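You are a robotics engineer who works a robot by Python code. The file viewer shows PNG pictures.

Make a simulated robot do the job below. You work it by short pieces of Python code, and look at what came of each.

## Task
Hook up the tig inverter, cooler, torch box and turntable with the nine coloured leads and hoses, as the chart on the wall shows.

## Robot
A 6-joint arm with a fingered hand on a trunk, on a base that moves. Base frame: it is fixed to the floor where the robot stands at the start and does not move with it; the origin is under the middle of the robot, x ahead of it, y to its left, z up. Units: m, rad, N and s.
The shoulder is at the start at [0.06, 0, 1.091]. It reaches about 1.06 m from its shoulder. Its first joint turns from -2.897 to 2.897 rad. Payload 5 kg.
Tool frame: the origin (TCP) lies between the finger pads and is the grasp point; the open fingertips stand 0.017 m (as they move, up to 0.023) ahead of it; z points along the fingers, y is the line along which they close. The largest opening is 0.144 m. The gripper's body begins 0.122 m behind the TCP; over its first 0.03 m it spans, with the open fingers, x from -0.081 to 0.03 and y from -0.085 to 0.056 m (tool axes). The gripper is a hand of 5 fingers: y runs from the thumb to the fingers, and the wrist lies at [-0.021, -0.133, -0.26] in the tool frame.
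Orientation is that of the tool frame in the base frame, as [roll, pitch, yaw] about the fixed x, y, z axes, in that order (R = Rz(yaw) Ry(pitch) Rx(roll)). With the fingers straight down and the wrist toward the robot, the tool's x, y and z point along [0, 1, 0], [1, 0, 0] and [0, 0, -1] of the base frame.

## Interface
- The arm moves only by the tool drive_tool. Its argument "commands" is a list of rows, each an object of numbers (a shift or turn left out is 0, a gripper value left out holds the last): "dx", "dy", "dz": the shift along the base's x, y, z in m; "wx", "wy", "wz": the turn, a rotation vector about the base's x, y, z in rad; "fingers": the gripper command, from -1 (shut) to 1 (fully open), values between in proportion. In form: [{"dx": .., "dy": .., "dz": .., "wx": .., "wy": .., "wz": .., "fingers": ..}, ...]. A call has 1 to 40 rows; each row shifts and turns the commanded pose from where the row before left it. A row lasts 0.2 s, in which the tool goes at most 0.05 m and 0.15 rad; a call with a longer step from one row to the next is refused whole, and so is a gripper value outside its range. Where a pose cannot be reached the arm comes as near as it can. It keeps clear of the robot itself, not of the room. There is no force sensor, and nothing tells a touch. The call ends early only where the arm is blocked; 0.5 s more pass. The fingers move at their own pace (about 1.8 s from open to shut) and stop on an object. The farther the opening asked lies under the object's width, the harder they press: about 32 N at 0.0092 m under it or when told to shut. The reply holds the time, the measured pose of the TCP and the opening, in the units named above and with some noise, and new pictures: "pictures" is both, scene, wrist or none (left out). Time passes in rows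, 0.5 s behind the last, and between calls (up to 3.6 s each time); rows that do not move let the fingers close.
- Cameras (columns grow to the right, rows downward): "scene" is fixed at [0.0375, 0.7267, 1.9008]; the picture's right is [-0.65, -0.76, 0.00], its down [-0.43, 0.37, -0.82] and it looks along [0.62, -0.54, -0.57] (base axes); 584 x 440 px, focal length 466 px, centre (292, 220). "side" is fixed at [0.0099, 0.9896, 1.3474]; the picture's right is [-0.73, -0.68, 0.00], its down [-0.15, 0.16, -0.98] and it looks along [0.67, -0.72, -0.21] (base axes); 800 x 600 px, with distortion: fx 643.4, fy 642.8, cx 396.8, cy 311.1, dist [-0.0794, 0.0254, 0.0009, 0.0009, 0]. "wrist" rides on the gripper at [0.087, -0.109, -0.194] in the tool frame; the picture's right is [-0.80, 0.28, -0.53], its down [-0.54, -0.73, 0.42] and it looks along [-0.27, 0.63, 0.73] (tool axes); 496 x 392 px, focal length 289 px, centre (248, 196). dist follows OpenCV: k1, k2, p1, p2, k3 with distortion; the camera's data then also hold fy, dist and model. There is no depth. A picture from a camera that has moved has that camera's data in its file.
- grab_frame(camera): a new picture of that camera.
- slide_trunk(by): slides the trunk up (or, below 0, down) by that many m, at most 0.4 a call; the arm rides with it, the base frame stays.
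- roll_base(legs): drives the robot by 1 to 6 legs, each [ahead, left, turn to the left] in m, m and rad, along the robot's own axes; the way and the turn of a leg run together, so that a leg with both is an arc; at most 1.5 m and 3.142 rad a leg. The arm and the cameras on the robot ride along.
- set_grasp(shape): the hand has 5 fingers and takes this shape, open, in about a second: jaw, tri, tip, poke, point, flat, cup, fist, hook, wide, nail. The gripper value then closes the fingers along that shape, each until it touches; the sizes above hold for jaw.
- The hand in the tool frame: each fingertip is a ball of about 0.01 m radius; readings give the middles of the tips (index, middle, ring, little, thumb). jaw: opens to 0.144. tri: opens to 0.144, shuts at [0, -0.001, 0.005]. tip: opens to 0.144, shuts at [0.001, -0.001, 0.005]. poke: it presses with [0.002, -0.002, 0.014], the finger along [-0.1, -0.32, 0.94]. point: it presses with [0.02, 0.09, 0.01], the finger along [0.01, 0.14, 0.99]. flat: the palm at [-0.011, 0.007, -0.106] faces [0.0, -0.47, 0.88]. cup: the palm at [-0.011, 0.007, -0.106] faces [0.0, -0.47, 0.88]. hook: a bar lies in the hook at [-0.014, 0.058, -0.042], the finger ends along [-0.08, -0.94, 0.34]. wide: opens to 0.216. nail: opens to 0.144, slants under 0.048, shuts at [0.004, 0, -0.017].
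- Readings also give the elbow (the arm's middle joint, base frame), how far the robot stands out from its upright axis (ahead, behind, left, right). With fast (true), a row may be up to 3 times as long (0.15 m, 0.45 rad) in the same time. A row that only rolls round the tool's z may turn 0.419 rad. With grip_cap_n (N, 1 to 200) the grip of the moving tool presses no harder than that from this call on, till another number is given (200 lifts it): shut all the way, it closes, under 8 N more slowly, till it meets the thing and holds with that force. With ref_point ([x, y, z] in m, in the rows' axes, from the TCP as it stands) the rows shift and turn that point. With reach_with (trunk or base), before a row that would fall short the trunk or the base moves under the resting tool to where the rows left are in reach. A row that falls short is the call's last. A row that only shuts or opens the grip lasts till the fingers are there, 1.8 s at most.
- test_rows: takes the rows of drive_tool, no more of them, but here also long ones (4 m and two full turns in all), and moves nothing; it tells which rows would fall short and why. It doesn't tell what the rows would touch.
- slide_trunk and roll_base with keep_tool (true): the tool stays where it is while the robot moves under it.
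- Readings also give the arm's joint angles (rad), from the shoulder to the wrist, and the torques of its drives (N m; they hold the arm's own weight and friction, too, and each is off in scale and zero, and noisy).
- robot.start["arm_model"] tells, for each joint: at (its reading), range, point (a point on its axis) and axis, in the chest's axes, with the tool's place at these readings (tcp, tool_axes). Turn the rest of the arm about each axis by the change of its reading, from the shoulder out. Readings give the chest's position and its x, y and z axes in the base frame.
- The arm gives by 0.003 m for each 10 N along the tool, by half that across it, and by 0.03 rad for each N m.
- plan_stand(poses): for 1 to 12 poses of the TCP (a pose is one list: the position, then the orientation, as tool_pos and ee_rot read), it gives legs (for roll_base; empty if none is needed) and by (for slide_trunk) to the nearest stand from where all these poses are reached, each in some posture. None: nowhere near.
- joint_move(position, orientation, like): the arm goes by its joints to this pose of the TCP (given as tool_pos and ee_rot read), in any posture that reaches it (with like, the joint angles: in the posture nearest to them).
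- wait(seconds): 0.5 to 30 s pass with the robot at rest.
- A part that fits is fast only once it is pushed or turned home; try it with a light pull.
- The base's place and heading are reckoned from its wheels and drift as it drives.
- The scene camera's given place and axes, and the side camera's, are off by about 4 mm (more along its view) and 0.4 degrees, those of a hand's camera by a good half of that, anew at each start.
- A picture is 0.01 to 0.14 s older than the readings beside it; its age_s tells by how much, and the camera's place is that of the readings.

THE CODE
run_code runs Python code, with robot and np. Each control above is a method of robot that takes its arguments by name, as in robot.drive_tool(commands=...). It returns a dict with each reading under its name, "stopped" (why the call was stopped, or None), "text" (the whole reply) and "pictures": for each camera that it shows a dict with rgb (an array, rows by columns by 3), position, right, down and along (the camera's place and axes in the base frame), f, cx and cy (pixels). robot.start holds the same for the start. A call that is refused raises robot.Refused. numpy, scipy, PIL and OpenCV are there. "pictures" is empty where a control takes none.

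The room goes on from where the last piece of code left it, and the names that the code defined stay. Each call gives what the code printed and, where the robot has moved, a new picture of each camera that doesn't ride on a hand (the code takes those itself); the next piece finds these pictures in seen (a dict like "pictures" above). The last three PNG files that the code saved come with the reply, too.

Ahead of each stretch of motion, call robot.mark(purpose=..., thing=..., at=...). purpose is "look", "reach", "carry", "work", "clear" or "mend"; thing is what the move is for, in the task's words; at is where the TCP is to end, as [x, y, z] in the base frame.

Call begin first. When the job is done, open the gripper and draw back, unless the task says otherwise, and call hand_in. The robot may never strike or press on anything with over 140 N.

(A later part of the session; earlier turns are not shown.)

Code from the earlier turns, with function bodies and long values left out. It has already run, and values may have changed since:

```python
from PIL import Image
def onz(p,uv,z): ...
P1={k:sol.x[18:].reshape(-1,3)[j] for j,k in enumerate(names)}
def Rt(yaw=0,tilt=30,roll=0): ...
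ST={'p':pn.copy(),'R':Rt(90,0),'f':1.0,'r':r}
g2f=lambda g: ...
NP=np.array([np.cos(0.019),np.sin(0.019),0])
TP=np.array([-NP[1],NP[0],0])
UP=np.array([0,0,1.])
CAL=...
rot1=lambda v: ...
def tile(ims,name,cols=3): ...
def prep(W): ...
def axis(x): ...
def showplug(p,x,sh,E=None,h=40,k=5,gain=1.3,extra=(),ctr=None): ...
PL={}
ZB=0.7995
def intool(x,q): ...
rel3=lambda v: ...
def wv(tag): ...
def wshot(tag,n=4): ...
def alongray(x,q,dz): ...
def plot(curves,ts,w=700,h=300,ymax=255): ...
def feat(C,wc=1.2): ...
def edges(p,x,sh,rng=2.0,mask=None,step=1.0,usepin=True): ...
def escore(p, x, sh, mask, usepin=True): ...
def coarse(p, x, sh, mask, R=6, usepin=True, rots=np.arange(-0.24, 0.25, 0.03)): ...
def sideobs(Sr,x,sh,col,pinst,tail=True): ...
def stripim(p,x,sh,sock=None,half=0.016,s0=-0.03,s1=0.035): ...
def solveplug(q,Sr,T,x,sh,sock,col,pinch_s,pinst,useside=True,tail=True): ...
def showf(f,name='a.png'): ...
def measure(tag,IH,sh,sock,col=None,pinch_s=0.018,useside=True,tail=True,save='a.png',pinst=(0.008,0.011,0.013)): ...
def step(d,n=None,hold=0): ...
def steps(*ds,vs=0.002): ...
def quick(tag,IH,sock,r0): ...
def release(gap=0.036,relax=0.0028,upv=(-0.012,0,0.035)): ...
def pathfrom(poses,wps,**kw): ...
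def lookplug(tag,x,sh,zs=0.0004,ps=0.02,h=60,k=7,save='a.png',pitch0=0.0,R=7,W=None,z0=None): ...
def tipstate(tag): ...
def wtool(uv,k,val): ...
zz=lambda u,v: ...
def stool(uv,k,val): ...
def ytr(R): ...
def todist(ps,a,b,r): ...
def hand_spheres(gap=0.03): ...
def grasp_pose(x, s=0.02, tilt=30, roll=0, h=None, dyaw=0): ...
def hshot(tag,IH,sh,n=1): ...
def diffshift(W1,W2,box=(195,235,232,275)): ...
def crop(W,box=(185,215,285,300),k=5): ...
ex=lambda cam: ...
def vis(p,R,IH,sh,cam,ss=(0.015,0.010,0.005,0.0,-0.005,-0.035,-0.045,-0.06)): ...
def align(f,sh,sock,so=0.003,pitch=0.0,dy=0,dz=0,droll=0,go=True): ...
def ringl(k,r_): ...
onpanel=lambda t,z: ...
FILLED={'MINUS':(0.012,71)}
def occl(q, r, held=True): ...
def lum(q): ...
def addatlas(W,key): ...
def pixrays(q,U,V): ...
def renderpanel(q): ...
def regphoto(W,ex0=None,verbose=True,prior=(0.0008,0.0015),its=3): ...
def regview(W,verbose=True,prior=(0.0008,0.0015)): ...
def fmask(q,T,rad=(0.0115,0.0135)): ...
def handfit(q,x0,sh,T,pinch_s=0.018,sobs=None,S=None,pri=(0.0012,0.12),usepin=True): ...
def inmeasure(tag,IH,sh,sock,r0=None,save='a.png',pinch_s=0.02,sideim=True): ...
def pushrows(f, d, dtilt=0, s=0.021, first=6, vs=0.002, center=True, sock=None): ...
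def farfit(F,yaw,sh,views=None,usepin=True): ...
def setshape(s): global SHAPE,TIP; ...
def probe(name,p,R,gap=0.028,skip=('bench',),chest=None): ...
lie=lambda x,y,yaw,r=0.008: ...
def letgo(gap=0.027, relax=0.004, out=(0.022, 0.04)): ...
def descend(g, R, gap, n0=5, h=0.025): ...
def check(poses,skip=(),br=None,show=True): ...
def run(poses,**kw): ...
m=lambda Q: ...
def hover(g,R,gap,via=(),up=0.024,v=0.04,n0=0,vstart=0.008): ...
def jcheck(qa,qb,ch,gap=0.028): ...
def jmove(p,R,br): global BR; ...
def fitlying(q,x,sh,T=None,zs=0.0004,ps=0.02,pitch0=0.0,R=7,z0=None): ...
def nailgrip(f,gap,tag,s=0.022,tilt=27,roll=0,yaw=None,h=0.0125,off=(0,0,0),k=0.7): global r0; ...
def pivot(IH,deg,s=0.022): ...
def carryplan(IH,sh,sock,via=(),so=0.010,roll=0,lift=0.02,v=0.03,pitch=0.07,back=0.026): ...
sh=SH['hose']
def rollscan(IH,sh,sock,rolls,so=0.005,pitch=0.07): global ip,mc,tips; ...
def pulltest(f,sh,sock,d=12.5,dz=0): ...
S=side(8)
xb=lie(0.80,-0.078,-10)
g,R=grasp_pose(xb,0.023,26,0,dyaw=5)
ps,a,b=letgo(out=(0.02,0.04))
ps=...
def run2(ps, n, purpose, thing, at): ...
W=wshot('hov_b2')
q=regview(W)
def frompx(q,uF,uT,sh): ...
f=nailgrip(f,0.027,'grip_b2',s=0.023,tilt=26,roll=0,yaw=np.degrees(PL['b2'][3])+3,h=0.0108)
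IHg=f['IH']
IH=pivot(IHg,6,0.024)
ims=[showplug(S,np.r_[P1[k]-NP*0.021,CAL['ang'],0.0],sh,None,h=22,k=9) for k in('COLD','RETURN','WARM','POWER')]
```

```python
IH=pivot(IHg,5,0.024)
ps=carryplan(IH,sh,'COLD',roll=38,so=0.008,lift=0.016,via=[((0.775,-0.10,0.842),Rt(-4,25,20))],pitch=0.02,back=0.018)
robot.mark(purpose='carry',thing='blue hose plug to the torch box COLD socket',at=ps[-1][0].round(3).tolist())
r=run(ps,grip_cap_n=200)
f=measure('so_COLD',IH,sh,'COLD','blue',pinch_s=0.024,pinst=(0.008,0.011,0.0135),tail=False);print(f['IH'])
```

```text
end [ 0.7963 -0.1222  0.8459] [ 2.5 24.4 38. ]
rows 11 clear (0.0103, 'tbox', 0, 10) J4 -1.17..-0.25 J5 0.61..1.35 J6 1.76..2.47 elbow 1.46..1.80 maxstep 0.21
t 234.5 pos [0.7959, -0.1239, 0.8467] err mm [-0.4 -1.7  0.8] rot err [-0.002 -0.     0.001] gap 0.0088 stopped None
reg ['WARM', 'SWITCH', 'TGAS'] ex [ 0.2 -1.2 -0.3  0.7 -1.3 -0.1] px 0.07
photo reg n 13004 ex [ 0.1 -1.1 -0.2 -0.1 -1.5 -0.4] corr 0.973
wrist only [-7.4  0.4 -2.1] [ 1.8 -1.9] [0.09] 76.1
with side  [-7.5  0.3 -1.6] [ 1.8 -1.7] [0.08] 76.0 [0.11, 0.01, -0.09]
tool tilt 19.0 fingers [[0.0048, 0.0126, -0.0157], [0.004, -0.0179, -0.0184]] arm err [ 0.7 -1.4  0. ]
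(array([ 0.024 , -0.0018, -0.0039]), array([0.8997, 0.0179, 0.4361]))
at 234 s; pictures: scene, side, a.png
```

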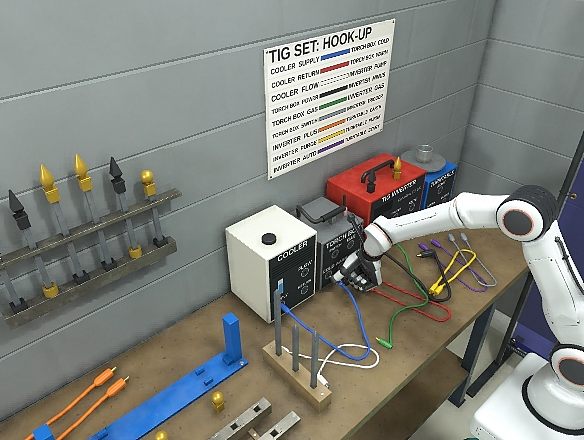

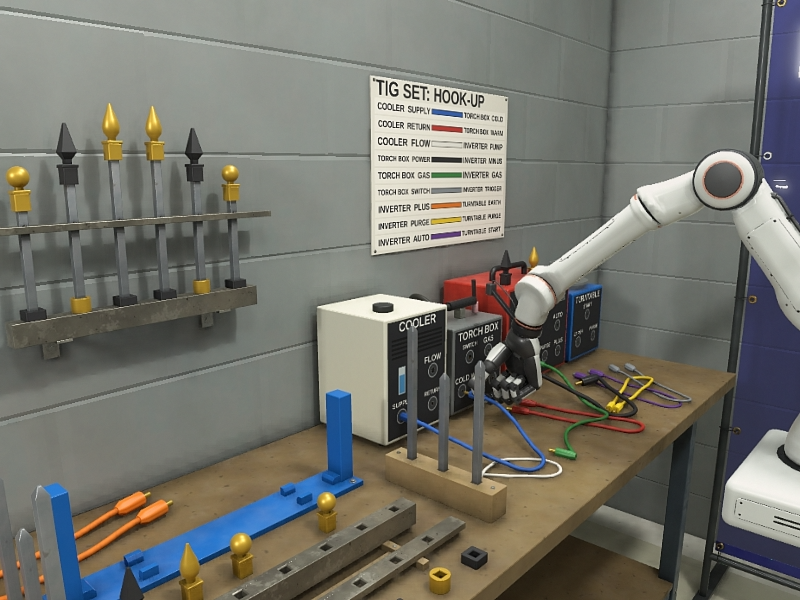

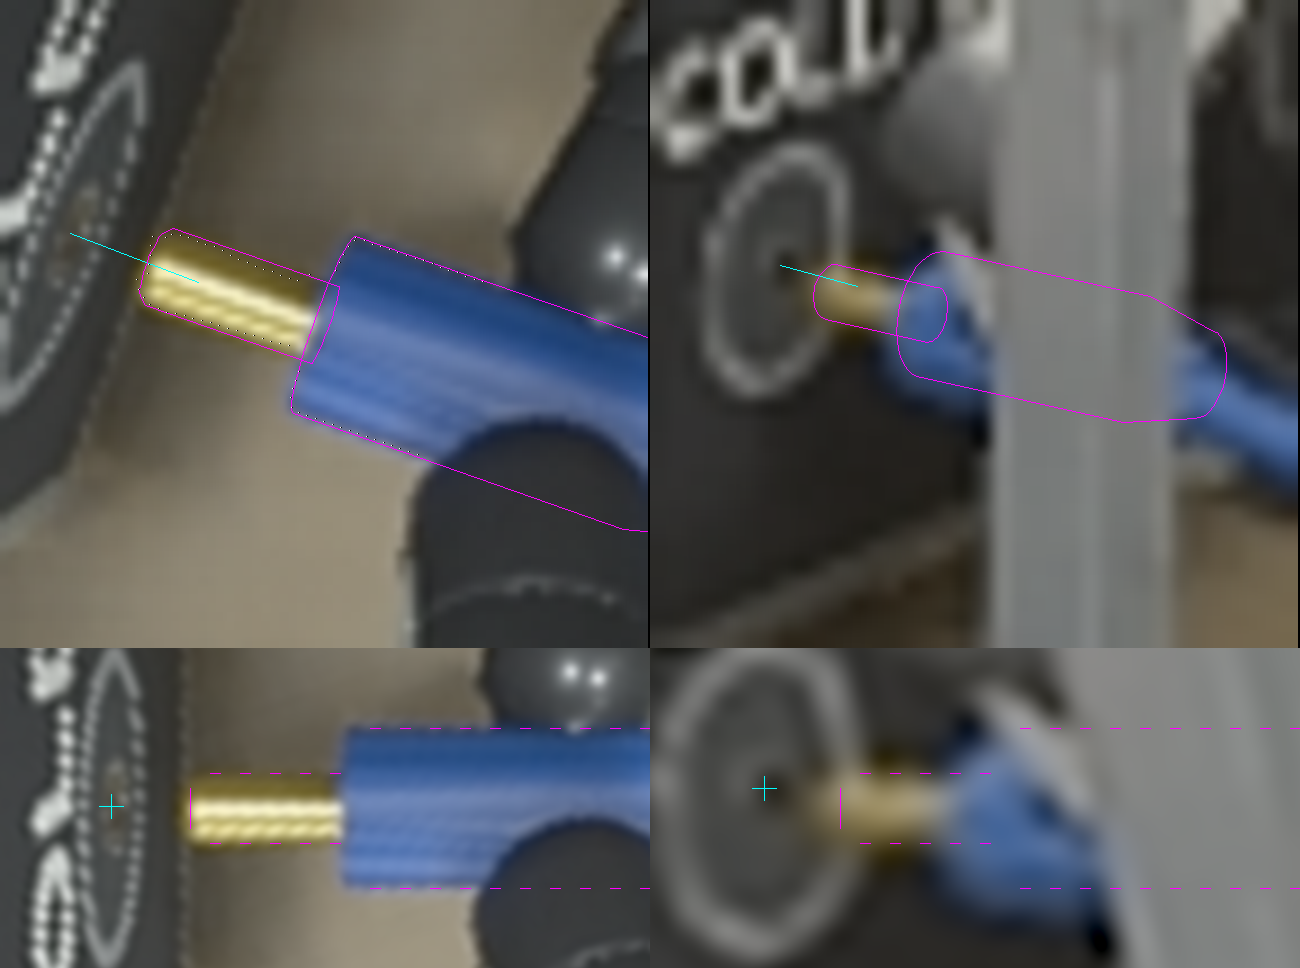

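```python
robot.mark(purpose='work',thing='blue hose plug into the torch box COLD socket',at=(ST['p']+NP*0.024).round(3).tolist())
IH=f['IH'];r0=ST['r']
r=run(steps((3.5,-0.3,1.7),(7,0,0),vs=0.0018))
f=inmeasure('t1_COLD',IH,sh,'COLD',r0)
```

```text
t 236.2 pos [0.8072, -0.1238, 0.8471] err mm [ 0.4 -1.5 -0.5] rot err [-0.002 -0.     0.001] gap 0.0091 stopped None
reg ['SWITCH', 'TGAS'] ex [ 0.7 -0.6 -0.5 -0.4 -0.2  1.6] px 0.04
photo reg n 9472 ex [ 0.5 -0.4 -0.7 -1.7 -1.4  1.9] corr 0.959
face-socket [-13.2  -0.6   1. ] tip [ 2.8 -0.1  0.3] face if no slip [-13.2  -0.7   1. ] [ 1.9 -2.6] [0.11]
fingers [[0.0048, 0.0126, -0.0157], [0.004, -0.0179, -0.0184]] arm err [ 0.4 -1.6  0.4] force [-1.3 -0.1  0.3]
at 236 s; pictures: scene, side, a.png
```

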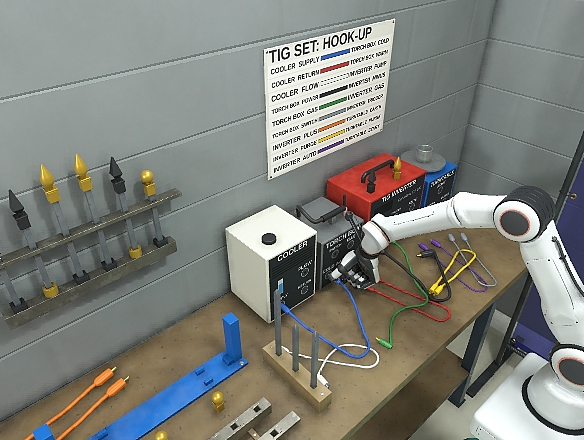

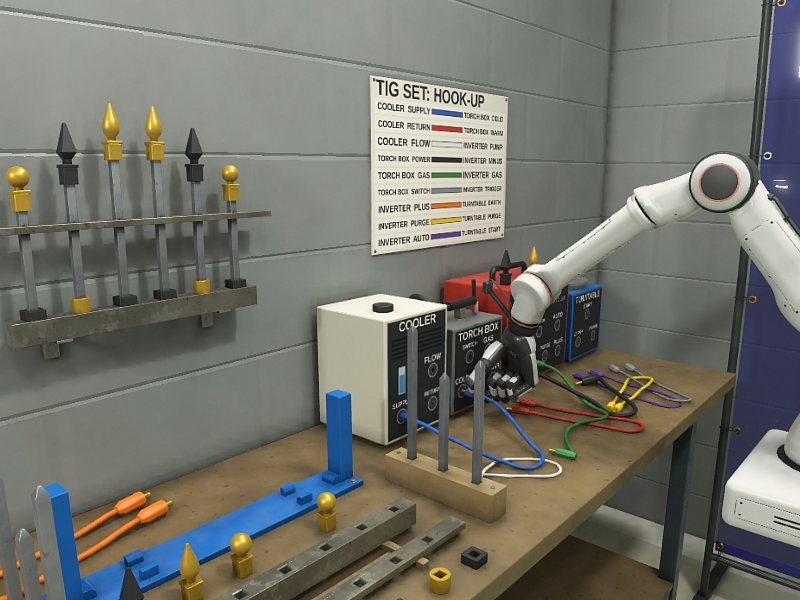

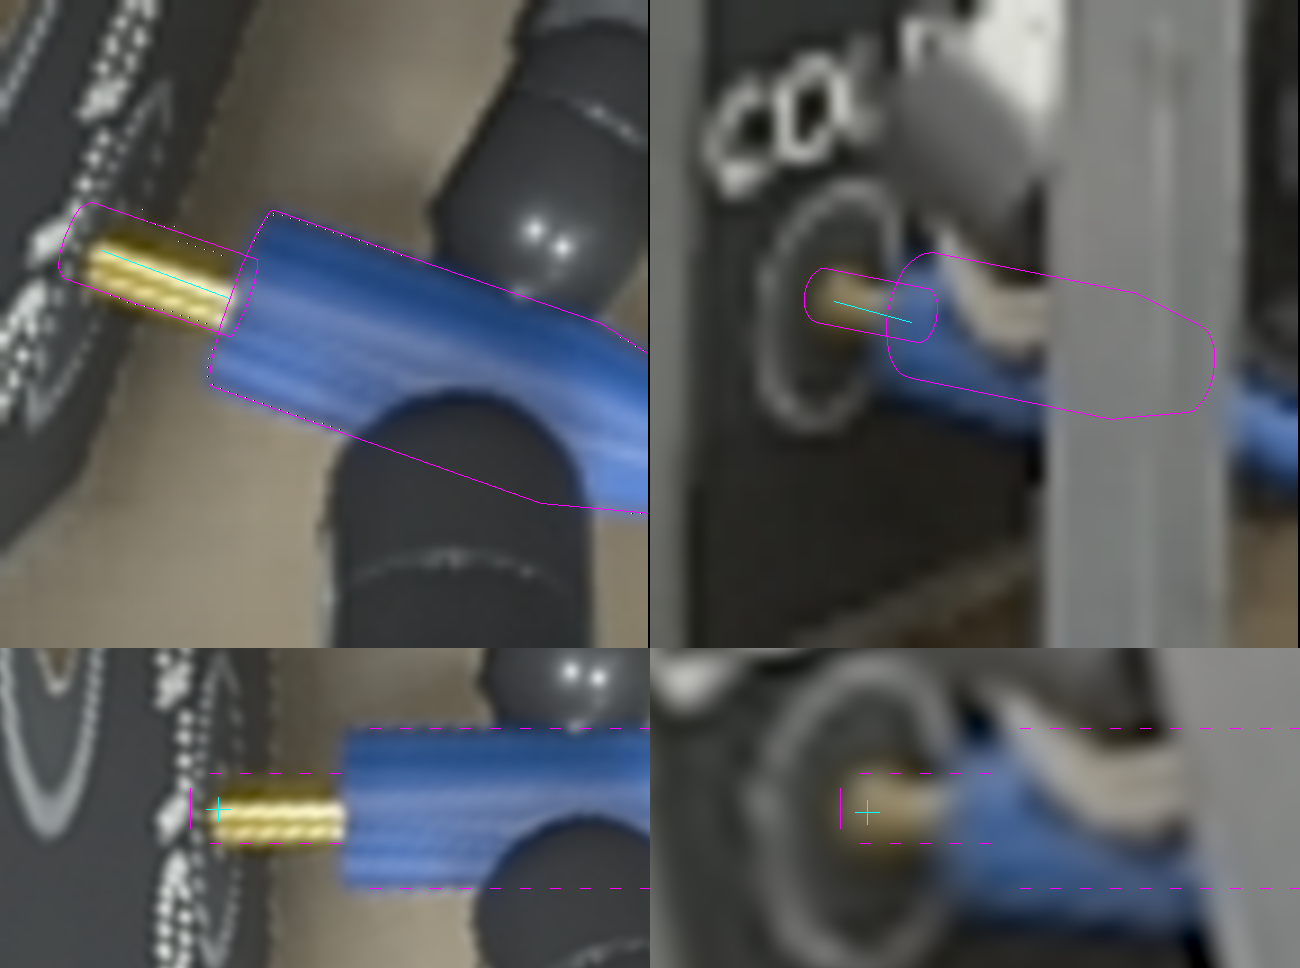

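```python
def level(f,sock,pitch=0.0):
    # the pin is in the bore: put the fit on the bore's height, along the wrist camera's ray, with the given pitch
    q=f['q'];x=f['x'].copy();d=-(x[:3]-P1[sock])@NP;x=alongray(x,q,P1[sock][2]-np.sin(pitch)*d-x[2])
    v=x[:3]-q['position'];v/=np.linalg.norm(v);u=axis(x);u=u+v*(np.sin(pitch)-u[2])/v[2];u/=np.linalg.norm(u);x[3]=np.arctan2(u[1],u[0]);x[4]=np.arcsin(u[2])
    f=dict(f);f['x']=x;f['IH']=intool(x,q);return f
def home(f,sh,sock,extra=8.5,dtilt=0,s=0.023,pull=True,d=12.5):
    dist=-(f['x'][:3]-P1[sock])@NP*1e3
    ps=pushrows(f,dist+extra,dtilt,sock=sock,s=s);print('push',rel3(ps[-1][0]-ST['p']))
    r=run(ps);f=inmeasure('t2_'+sock,f['IH'],sh,sock,r0,save='b.png')
    if pull and (f['x'][:3]-P1[sock])@NP>-0.0011: f=pulltest(f,sh,sock,d)
    return f
f=home(level(f,'COLD',0.005),sh,'COLD',s=0.024)
```

```text
push [21.6  0.8  0.1]
t 238.8 pos [0.82, -0.1244, 0.8471] err mm [-8.4 -3.2 -0.6] rot err [-0.003  0.002 -0.012] gap 0.0104 stopped None
photo reg n 4906 ex [-0.1 -1.   0.8 -0.8 -0.3  0.3] corr 0.928
face-socket [-6.9 -0.8 -0.8] tip [ 9.1 -0.  -1.1] face if no slip [-0.1 -1.2 -1.2] [ 2.8 -1.1] [0.23]
fingers [[0.005, 0.0132, -0.0167], [-0.0019, -0.0157, -0.0194]] arm err [-8.2 -2.9 -0.8] force [-27.6  -1.1   3.1]
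at 239 s; pictures: scene, side, b.png
```

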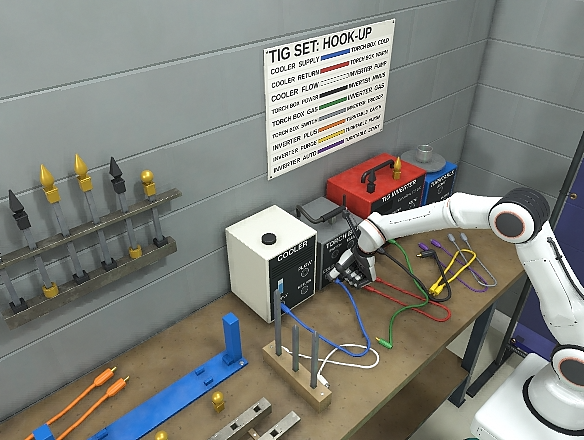

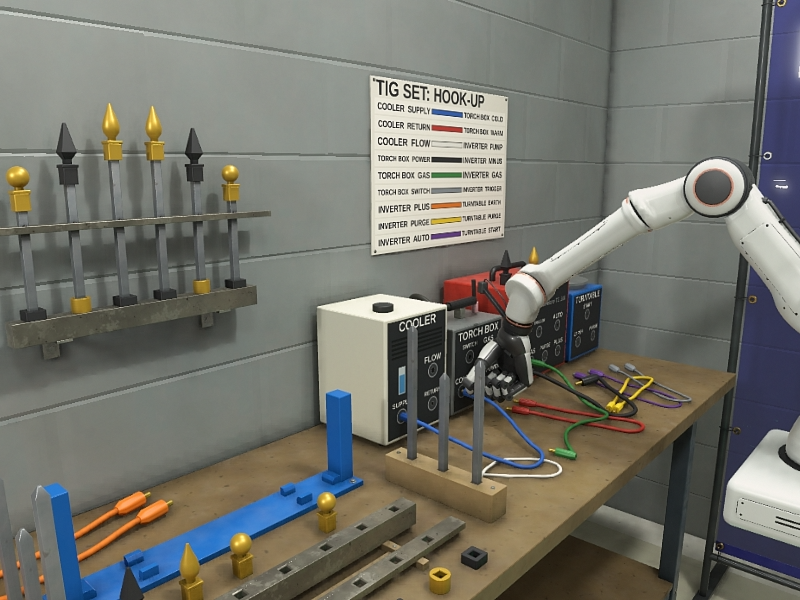

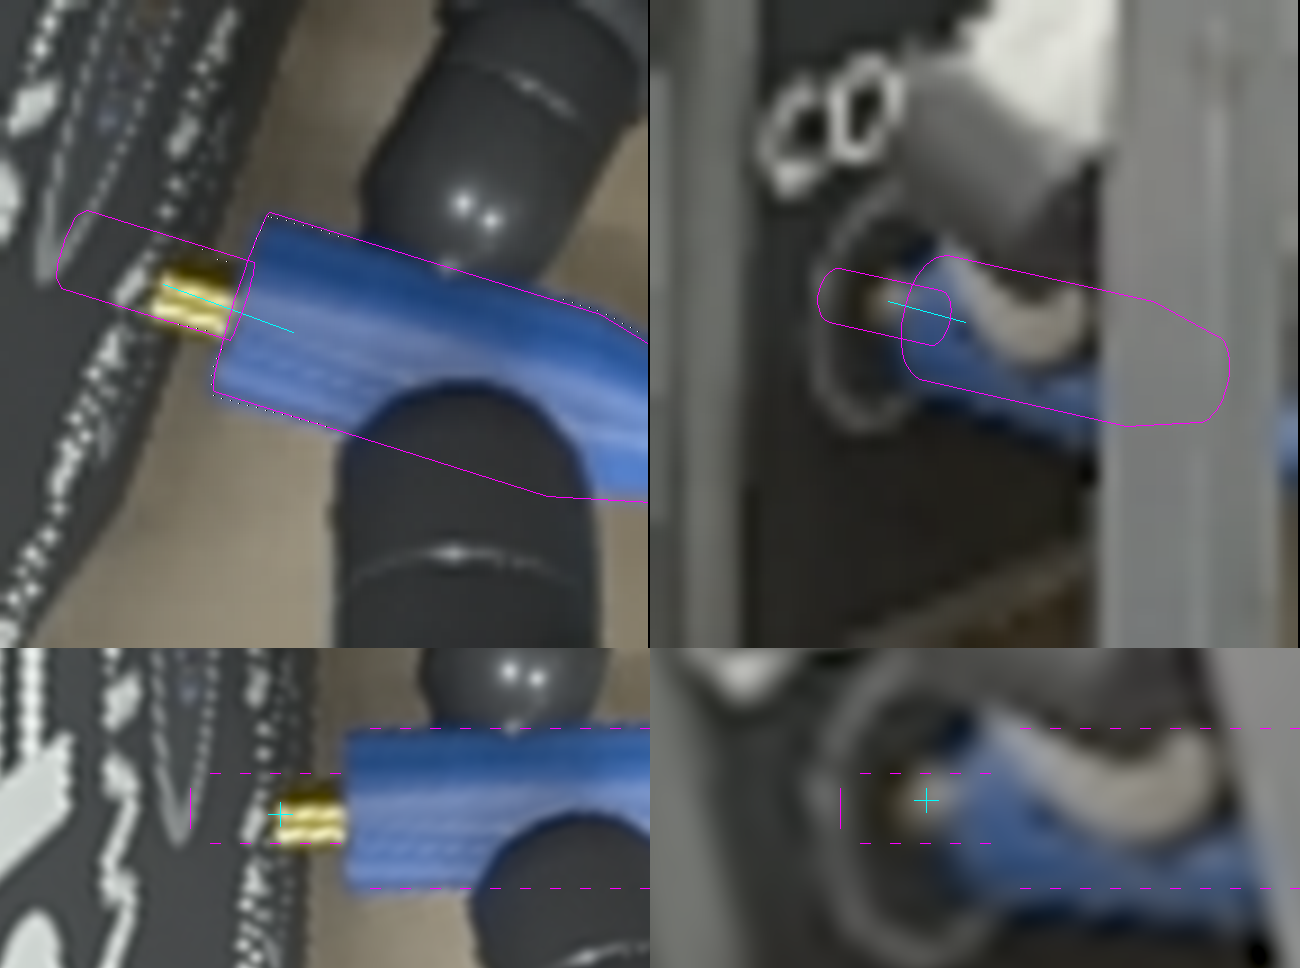

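```python
r=run(steps((0,2.3,1.6),vs=0.001))
f=inmeasure('t3_COLD',f['IH'],sh,'COLD',r0)
```

```text
t 239.7 pos [0.8209, -0.1232, 0.8481] err mm [-7.4 -4.3 -1.2] rot err [ 0.001  0.007 -0.012] gap 0.0098 stopped None
photo reg n 4564 ex [ 0.2 -0.2 -1.1 -0.9  0.2  0.2] corr 0.922
face-socket [-6.7 -0.8 -0.4] tip [ 9.3  0.  -0.9] face if no slip [-6.4 -0.6 -0.6] [ 2.8 -1.9] [0.17]
fingers [[0.005, 0.0132, -0.0167], [-0.0019, -0.0157, -0.0194]] arm err [-7.6 -4.9 -2.1] force [-22.8  -3.4  -1.4]
at 240 s; pictures: scene, side, a.png
```

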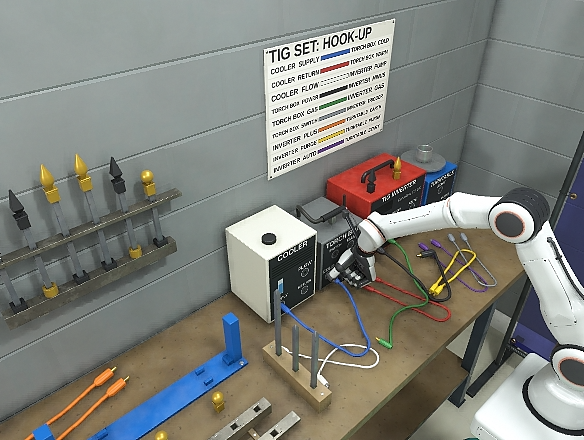

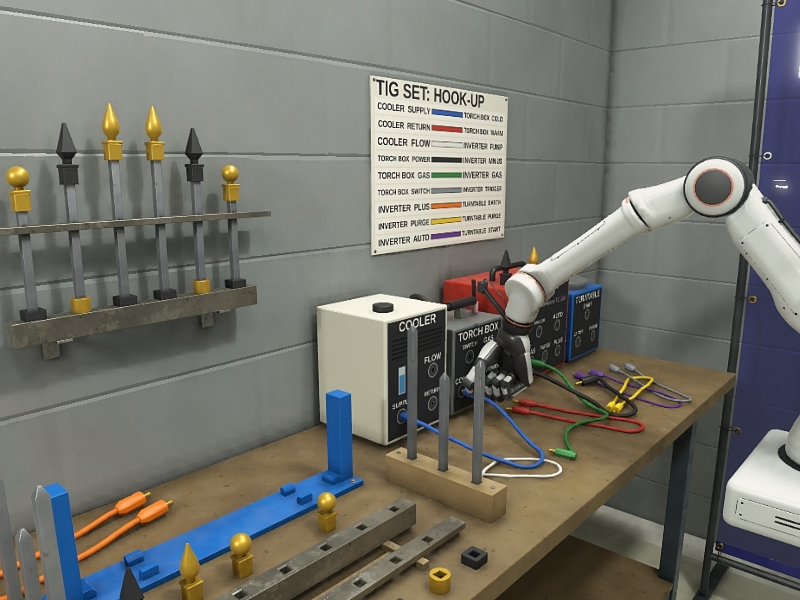

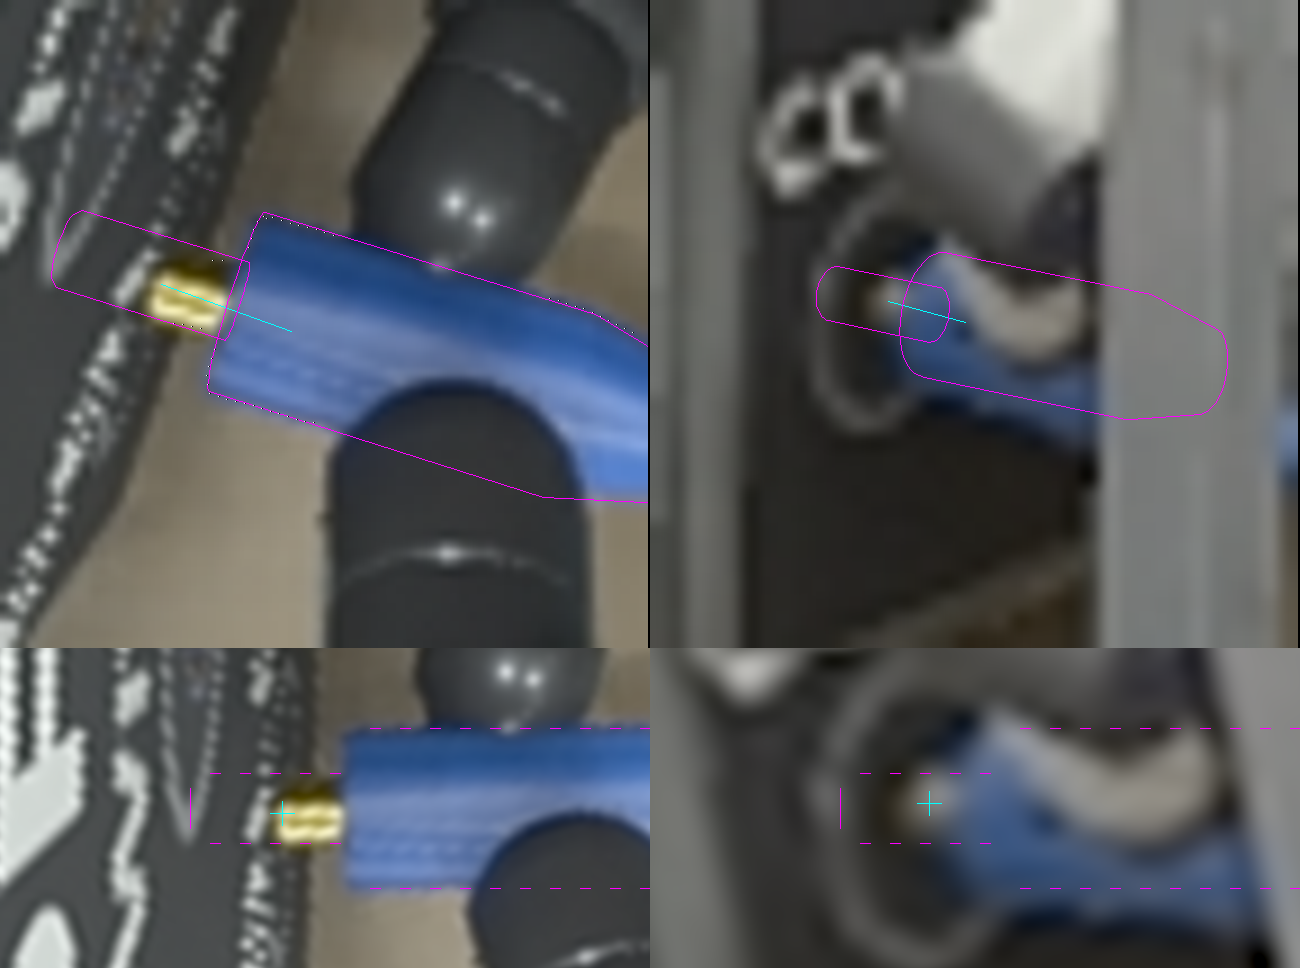

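```python
r=run(steps((-8,0,0.5),vs=0.003))
f=inmeasure('t4_COLD',f['IH'],sh,'COLD',r0)
```

```text
t 240.6 pos [0.8186, -0.123, 0.8501] err mm [-1.7 -4.   0.3] rot err [ 0.001  0.005 -0.008] gap 0.0089 stopped None
photo reg n 5068 ex [ 1.1 -0.2 -0.6  1.  -1.2 -0.4] corr 0.932
face-socket [-6.7 -0.4  1.1] tip [9.3 0.  0.3] face if no slip [-8.4  0.2  1.1] [ 1.5 -2.8] [0.08]
fingers [[0.0049, 0.0125, -0.0166], [-0.0009, -0.0153, -0.0193]] arm err [-1.3 -4.  -1.1] force [-5.6 -4.8 -4.1]
at 241 s; pictures: scene, side, a.png
```

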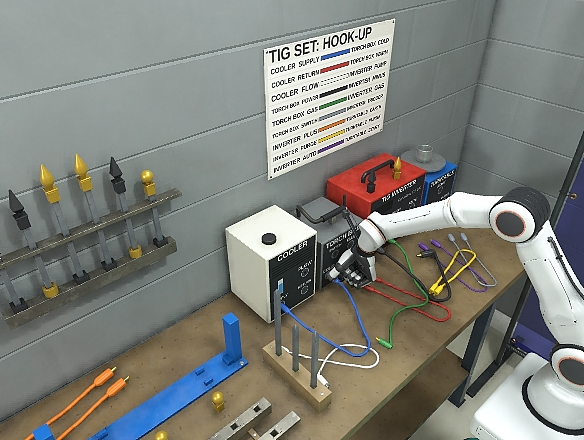

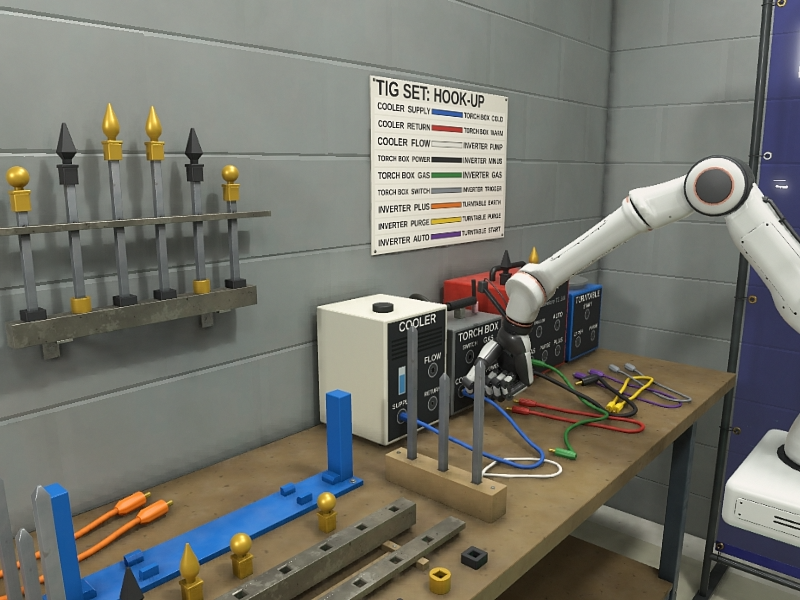

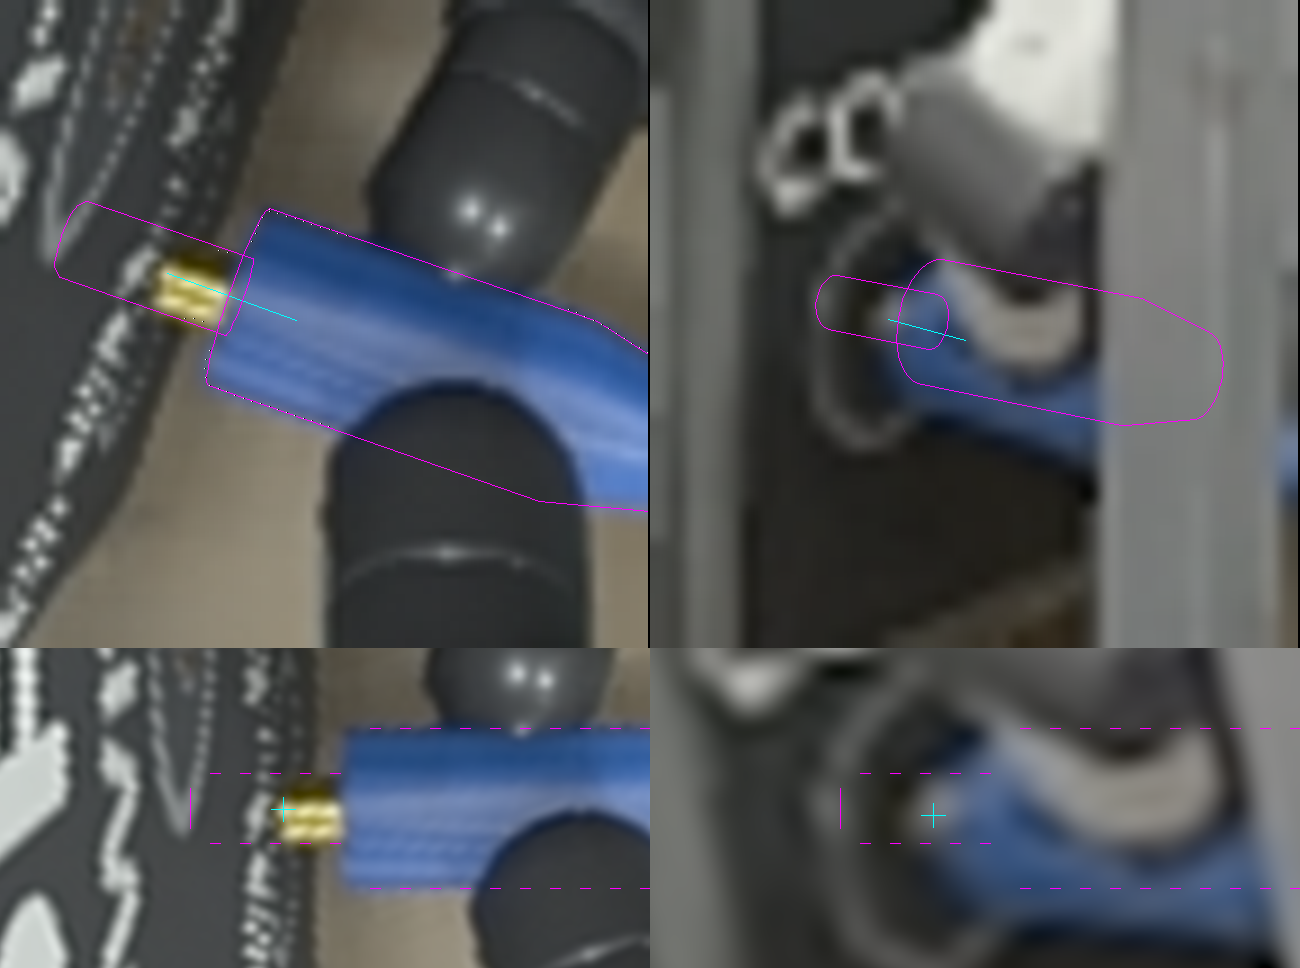

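```python
robot.mark(purpose='mend',thing='blue hose plug in COLD, gripped square again after it bound',at=(ST['p']-NP*0.008).round(3).tolist())
p=ST['p']-NP*0.001-TP*0.0014-UP*0.0005;R=ST['R'].copy();p2=p-NP*0.0065
r=run([(p,R,-1.0),(p,R,g2f(0.021)),(p-NP*0.003,R,g2f(0.021)),(p2,R,g2f(0.021)),(p2,R,-1.0)])
x=f['x'].copy();W=wshot('re_COLD');prep(W);q=regview(W);IH=intool(x,q)
f=inmeasure('re_COLD',IH,sh,'COLD',r0)
```

```text
t 243.9 pos [0.8133, -0.1208, 0.85] err mm [ 0.5 -0.3  0.7] rot err [-0.002  0.005 -0.003] gap 0.0086 stopped None
reg ['SWITCH'] ex [ 0.9 -1.4  0.1 -0.4 -0.3 -0.1] px 0.01
photo reg n 6799 ex [ 0.6 -1.3  0.7 -0.8 -1.7  1.1] corr 0.944
reg ['SWITCH'] ex [ 0.9 -1.4  0.1 -0.4 -0.3 -0.1] px 0.01
photo reg n 6799 ex [ 0.6 -1.3  0.7 -0.8 -1.7  1.1] corr 0.944
face-socket [-6.8 -0.2  1.1] tip [ 9.2 -0.   0.1] face if no slip [-6.7 -0.4  1.1] [ 0.5 -3.3] [0.12]
fingers [[0.0064, 0.0136, -0.0159], [0.0022, -0.0158, -0.019]] arm err [ 0.8 -1.2 -0.4] force [-0.8 -1.4 -3.7]
at 244 s; pictures: scene, side, a.png
```

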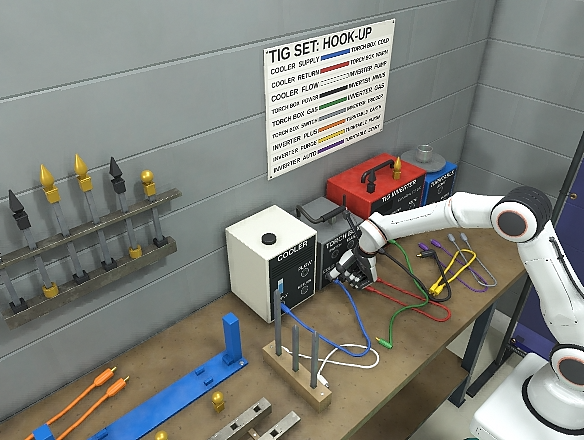

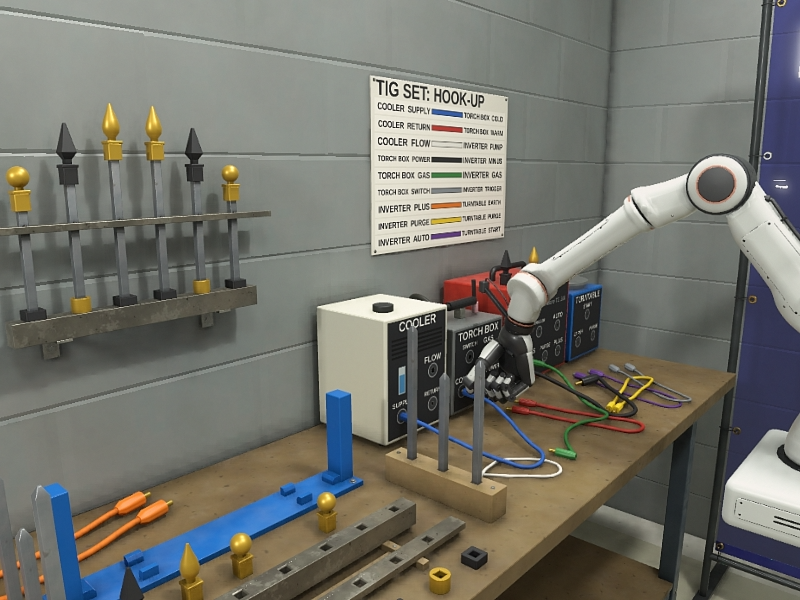

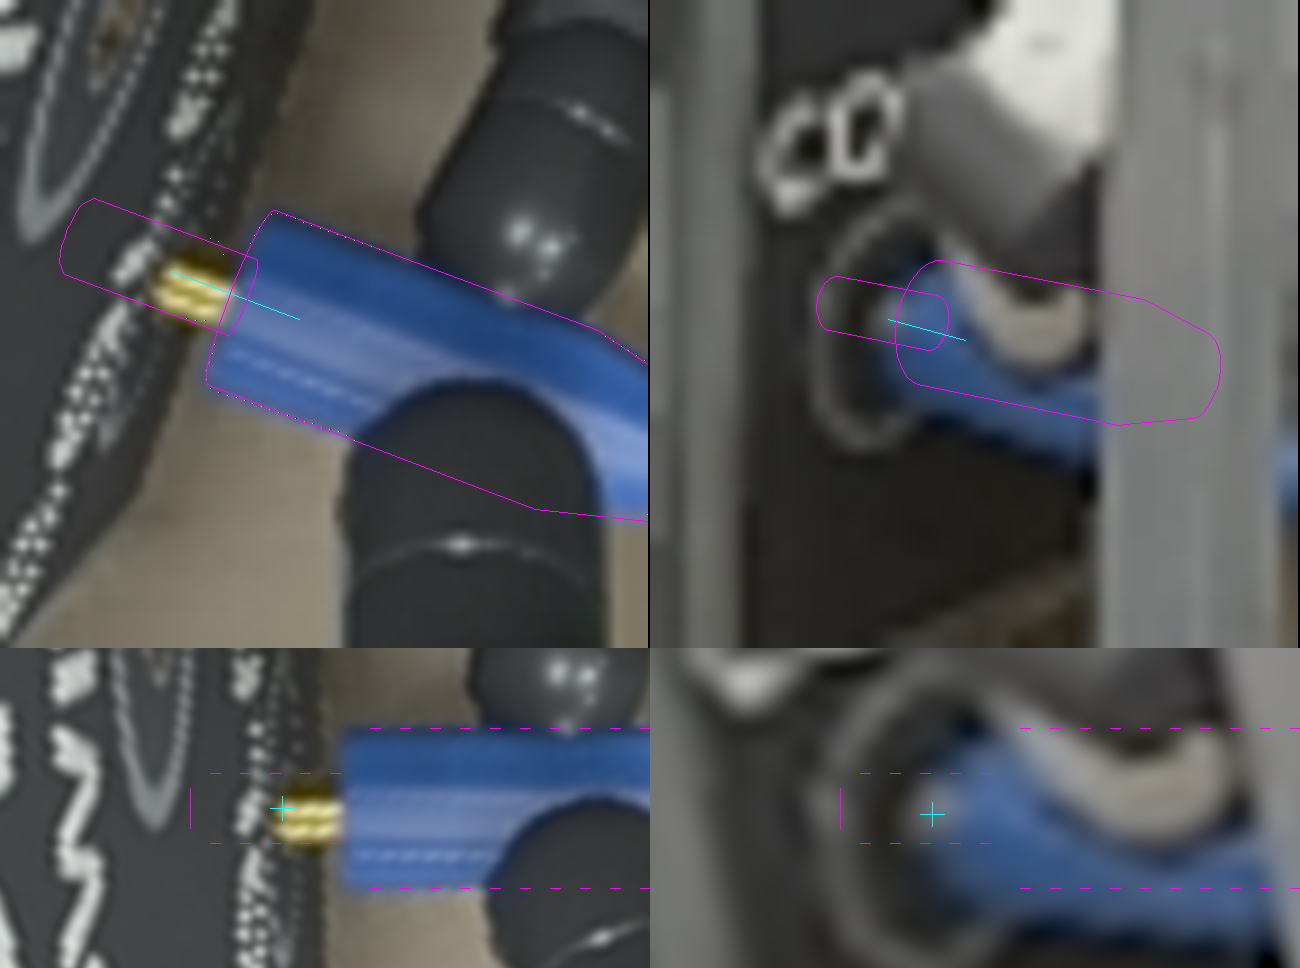

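```python
def pushrows(f,d,dtilt=0,s=0.021,first=6,vs=0.002,center=True,sock=None,lean=3.0,catch=7.0,ramp=7.0):
    # push d mm along the socket's axis; first the pinch comes onto the axis; from the catch on, the hand leans towards the thumb
    c=f['x'][:3]-axis(f['x'])*s;e=c-P1[sock];e=e-NP*(e@NP);e=-e*(0.8 if center else 0);p0,R0=ST['p'].copy(),ST['R'].copy();out=[]
    dist=-(f['x'][:3]-P1[sock])@NP*1e3;th=-R0[:,1]+NP*(R0[:,1]@NP);th/=np.linalg.norm(th);n=int(np.ceil(d*1e-3/vs))
    for i in range(1,n+1):
        a=d*i/n;t=min(1,a/first);dR=rot1(R0[:,1]*np.radians(dtilt)*t);l=np.clip((a-max(0,dist-catch))/ramp,0,1)
        out.append((c+dR@(p0-c)+NP*a*1e-3+e*t+(th*lean+UP*0.15*lean)*l*1e-3,dR@R0,ST['f']))
    ST['lean']=(th*lean+UP*0.15*lean)*l*1e-3
    return out
def pulltest(f,sh,sock,d=12.5):
    l=-ST.get('lean',np.zeros(3))*1e3;r=run(steps((-d,l@TP,l@UP),vs=0.004));ST['lean']=np.zeros(3)
    f=inmeasure('pull_'+sock,f['IH'],sh,sock,r0,save=None);FILLED[sock]=(sh['rb'],ST['r']['time']-3)
    f['ims'][0].resize((400,400)).save('a.png');return f
robot.mark(purpose='work',thing='blue hose plug into the torch box COLD socket',at=(ST['p']+NP*0.008).round(3).tolist())
f=home(level(f,'COLD',0.01),sh,'COLD',s=0.024,extra=8)
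```

```text
push [14.7  2.3  2.5]
t 245.9 pos [0.8214, -0.1204, 0.8499] err mm [-6.1 -2.4 -2. ] rot err [ 0.002  0.012 -0.008] gap 0.0088 stopped None
photo reg n 3413 ex [ 0.5 -0.1 -0.8 -0.1  0.1 -1.7] corr 0.914
face-socket [-0.4  0.1  0.9] tip [15.5  0.4  1.1] face if no slip [ 1.5 -0.2  0.9] [1.2 0.6] [0.05]
fingers [[0.0062, 0.0149, -0.016], [0.0009, -0.0139, -0.0193]] arm err [-5.7 -3.5 -1.9] force [-16.3  -4.9  -2.7]
t 247.0 pos [0.8201, -0.1214, 0.8505] err mm [ 5.1 -0.9  0.9] rot err [-0.001  0.003 -0.001] gap 0.0077 stopped None
photo reg n 4648 ex [ 0.5 -0.6  0.5  0.5 -0.3  0.7] corr 0.920
face-socket [-0.4 -0.   1.5] tip [15.6  0.4  1.6] face if no slip [-2.6 -0.4  1.3] [1.4 0.6] [0.07]
fingers [[0.0059, 0.0136, -0.015], [0.003, -0.0155, -0.0192]] arm err [ 4.7 -1.9  0.6] force [ 9.1  0.8 -5. ]
at 247 s; pictures: scene, side, b.png, a.png
```

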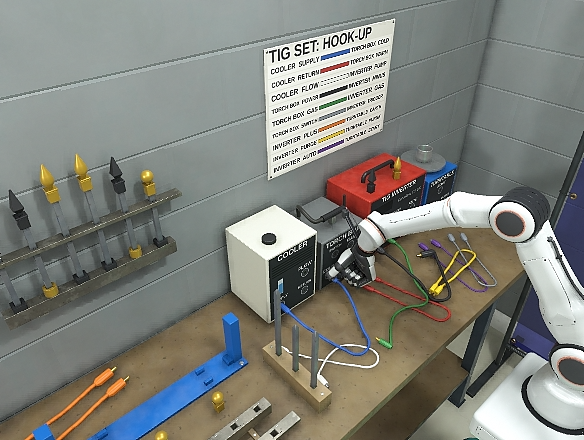

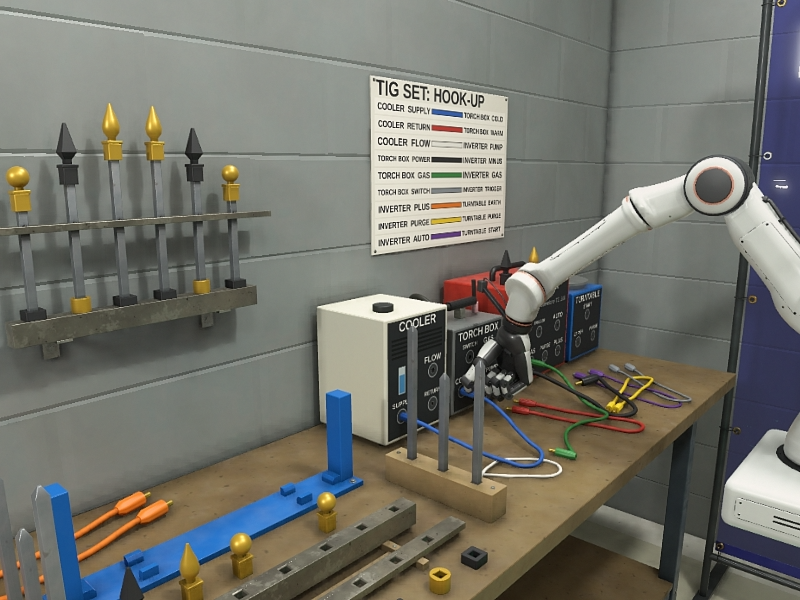

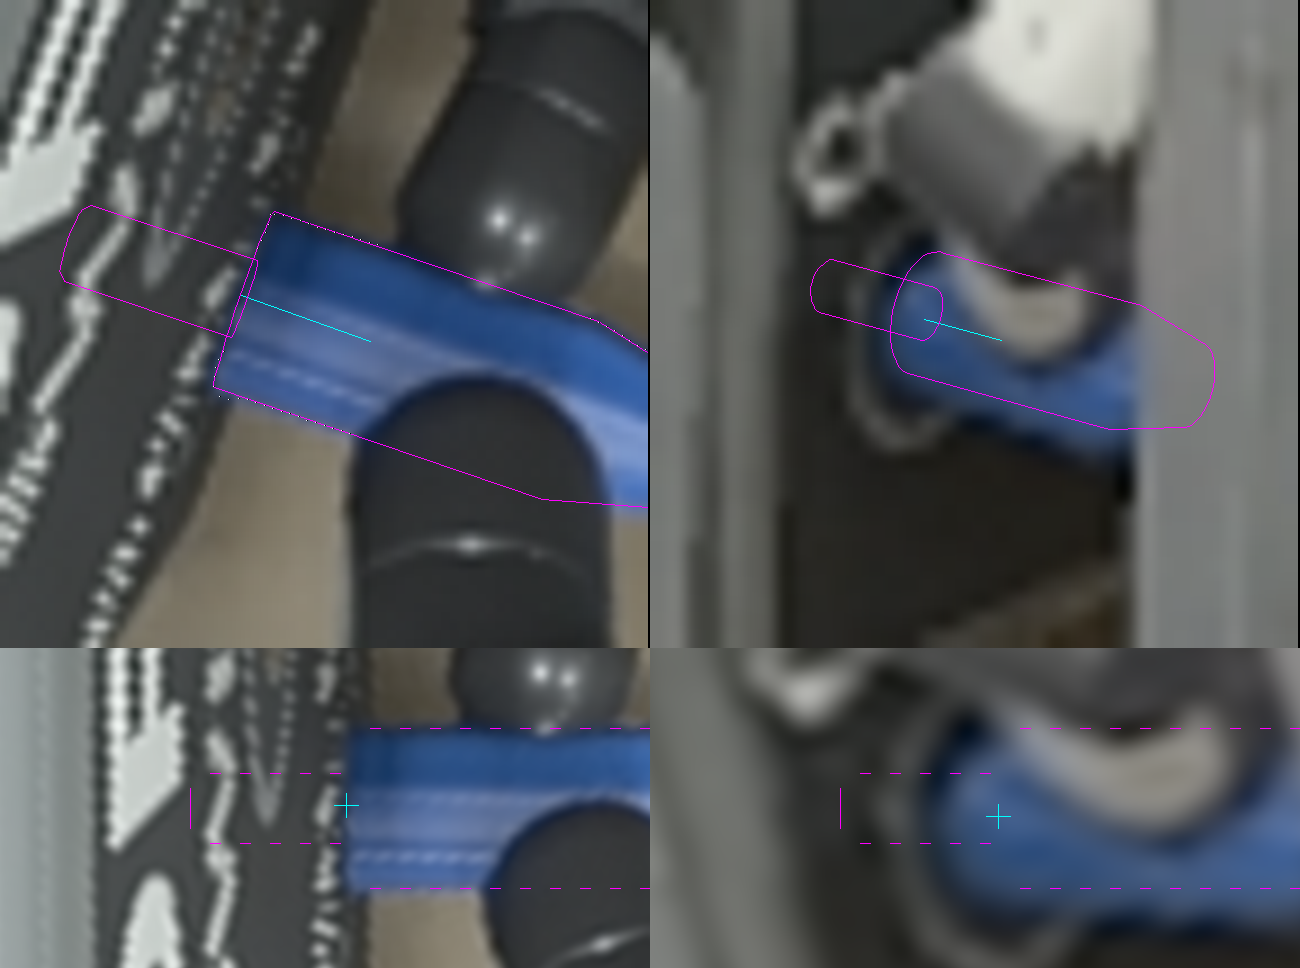

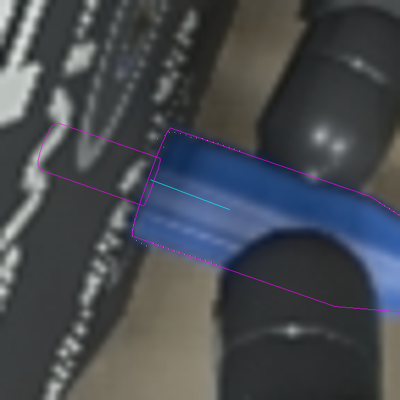

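```python
g,R=grasp_pose(PL['r1'],0.023,26,0,dyaw=-7)
ps,a,b=letgo(out=(0.02,0.035),gap=0.026)
ps=pathfrom(ps,[a,b,(g+[0.005,0.01,0.075],Rt(6,26,10),0.025),(g+[-0.003,0.003,0.034],R,0.025,0.012)],vstart=0.005,vend=0.006,v=0.03);check(ps[2:]+[(g,R,g2f(0.025))],skip=('bench',))
print(todist(ps[5:]+[(g,R,g2f(0.025))],P1['COLD'],P1['COLD']-NP*0.12,0.006))
robot.mark(purpose='clear',thing='blue hose plug in the torch box COLD socket',at=b[0].round(3).tolist())
r=run2(ps,2,'reach','red hose plug',g)
f=lookplug('hov_r1',PL['r1'],sh,h=60,k=7);PL['r1']=f['x'].copy()
g2_=fitlying(f['q'],PL['r2'],sh,f['T']);print(g2_['x'])
Image.fromarray(f['W']['rgb']).resize((992,784),Image.BICUBIC).save('b.png')
```

```text
rows 12 clear (0.0204, 'tbox', 0, 0) J4 -1.53..-0.23 J5 0.67..0.85 J6 1.72..2.69 elbow 1.68..2.00 maxstep 0.24
0.014
t 248.8 pos [0.8199, -0.1217, 0.8504] err mm [ 0.9 -1.3  0.8] rot err [-0.004  0.    -0.001] gap 0.0258 stopped None
t 251.5 pos [0.7432, -0.2259, 0.8339] err mm [ 1.5 -2.3  2.2] rot err [-0.003  0.    -0.002] gap 0.0258 stopped None
reg ['COLD', 'WARM', 'POWER', 'MINUS', 'IGAS', 'TGAS', 'PUMP'] ex [ 0.1  0.7 -1.1 -0.7  0.   0.1] px 0.06
plug [ 0.7633 -0.2213  0.8074  0.3389  0.0059] yaw 19.4 moved [ 0.1  0.9 -0.2] [0.21] arm err [ 1.  -1.9  1.1]
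[ 0.7764 -0.2747  0.8074  0.3523  0.0105]
at 251 s; pictures: scene, side, a.png, b.png
```

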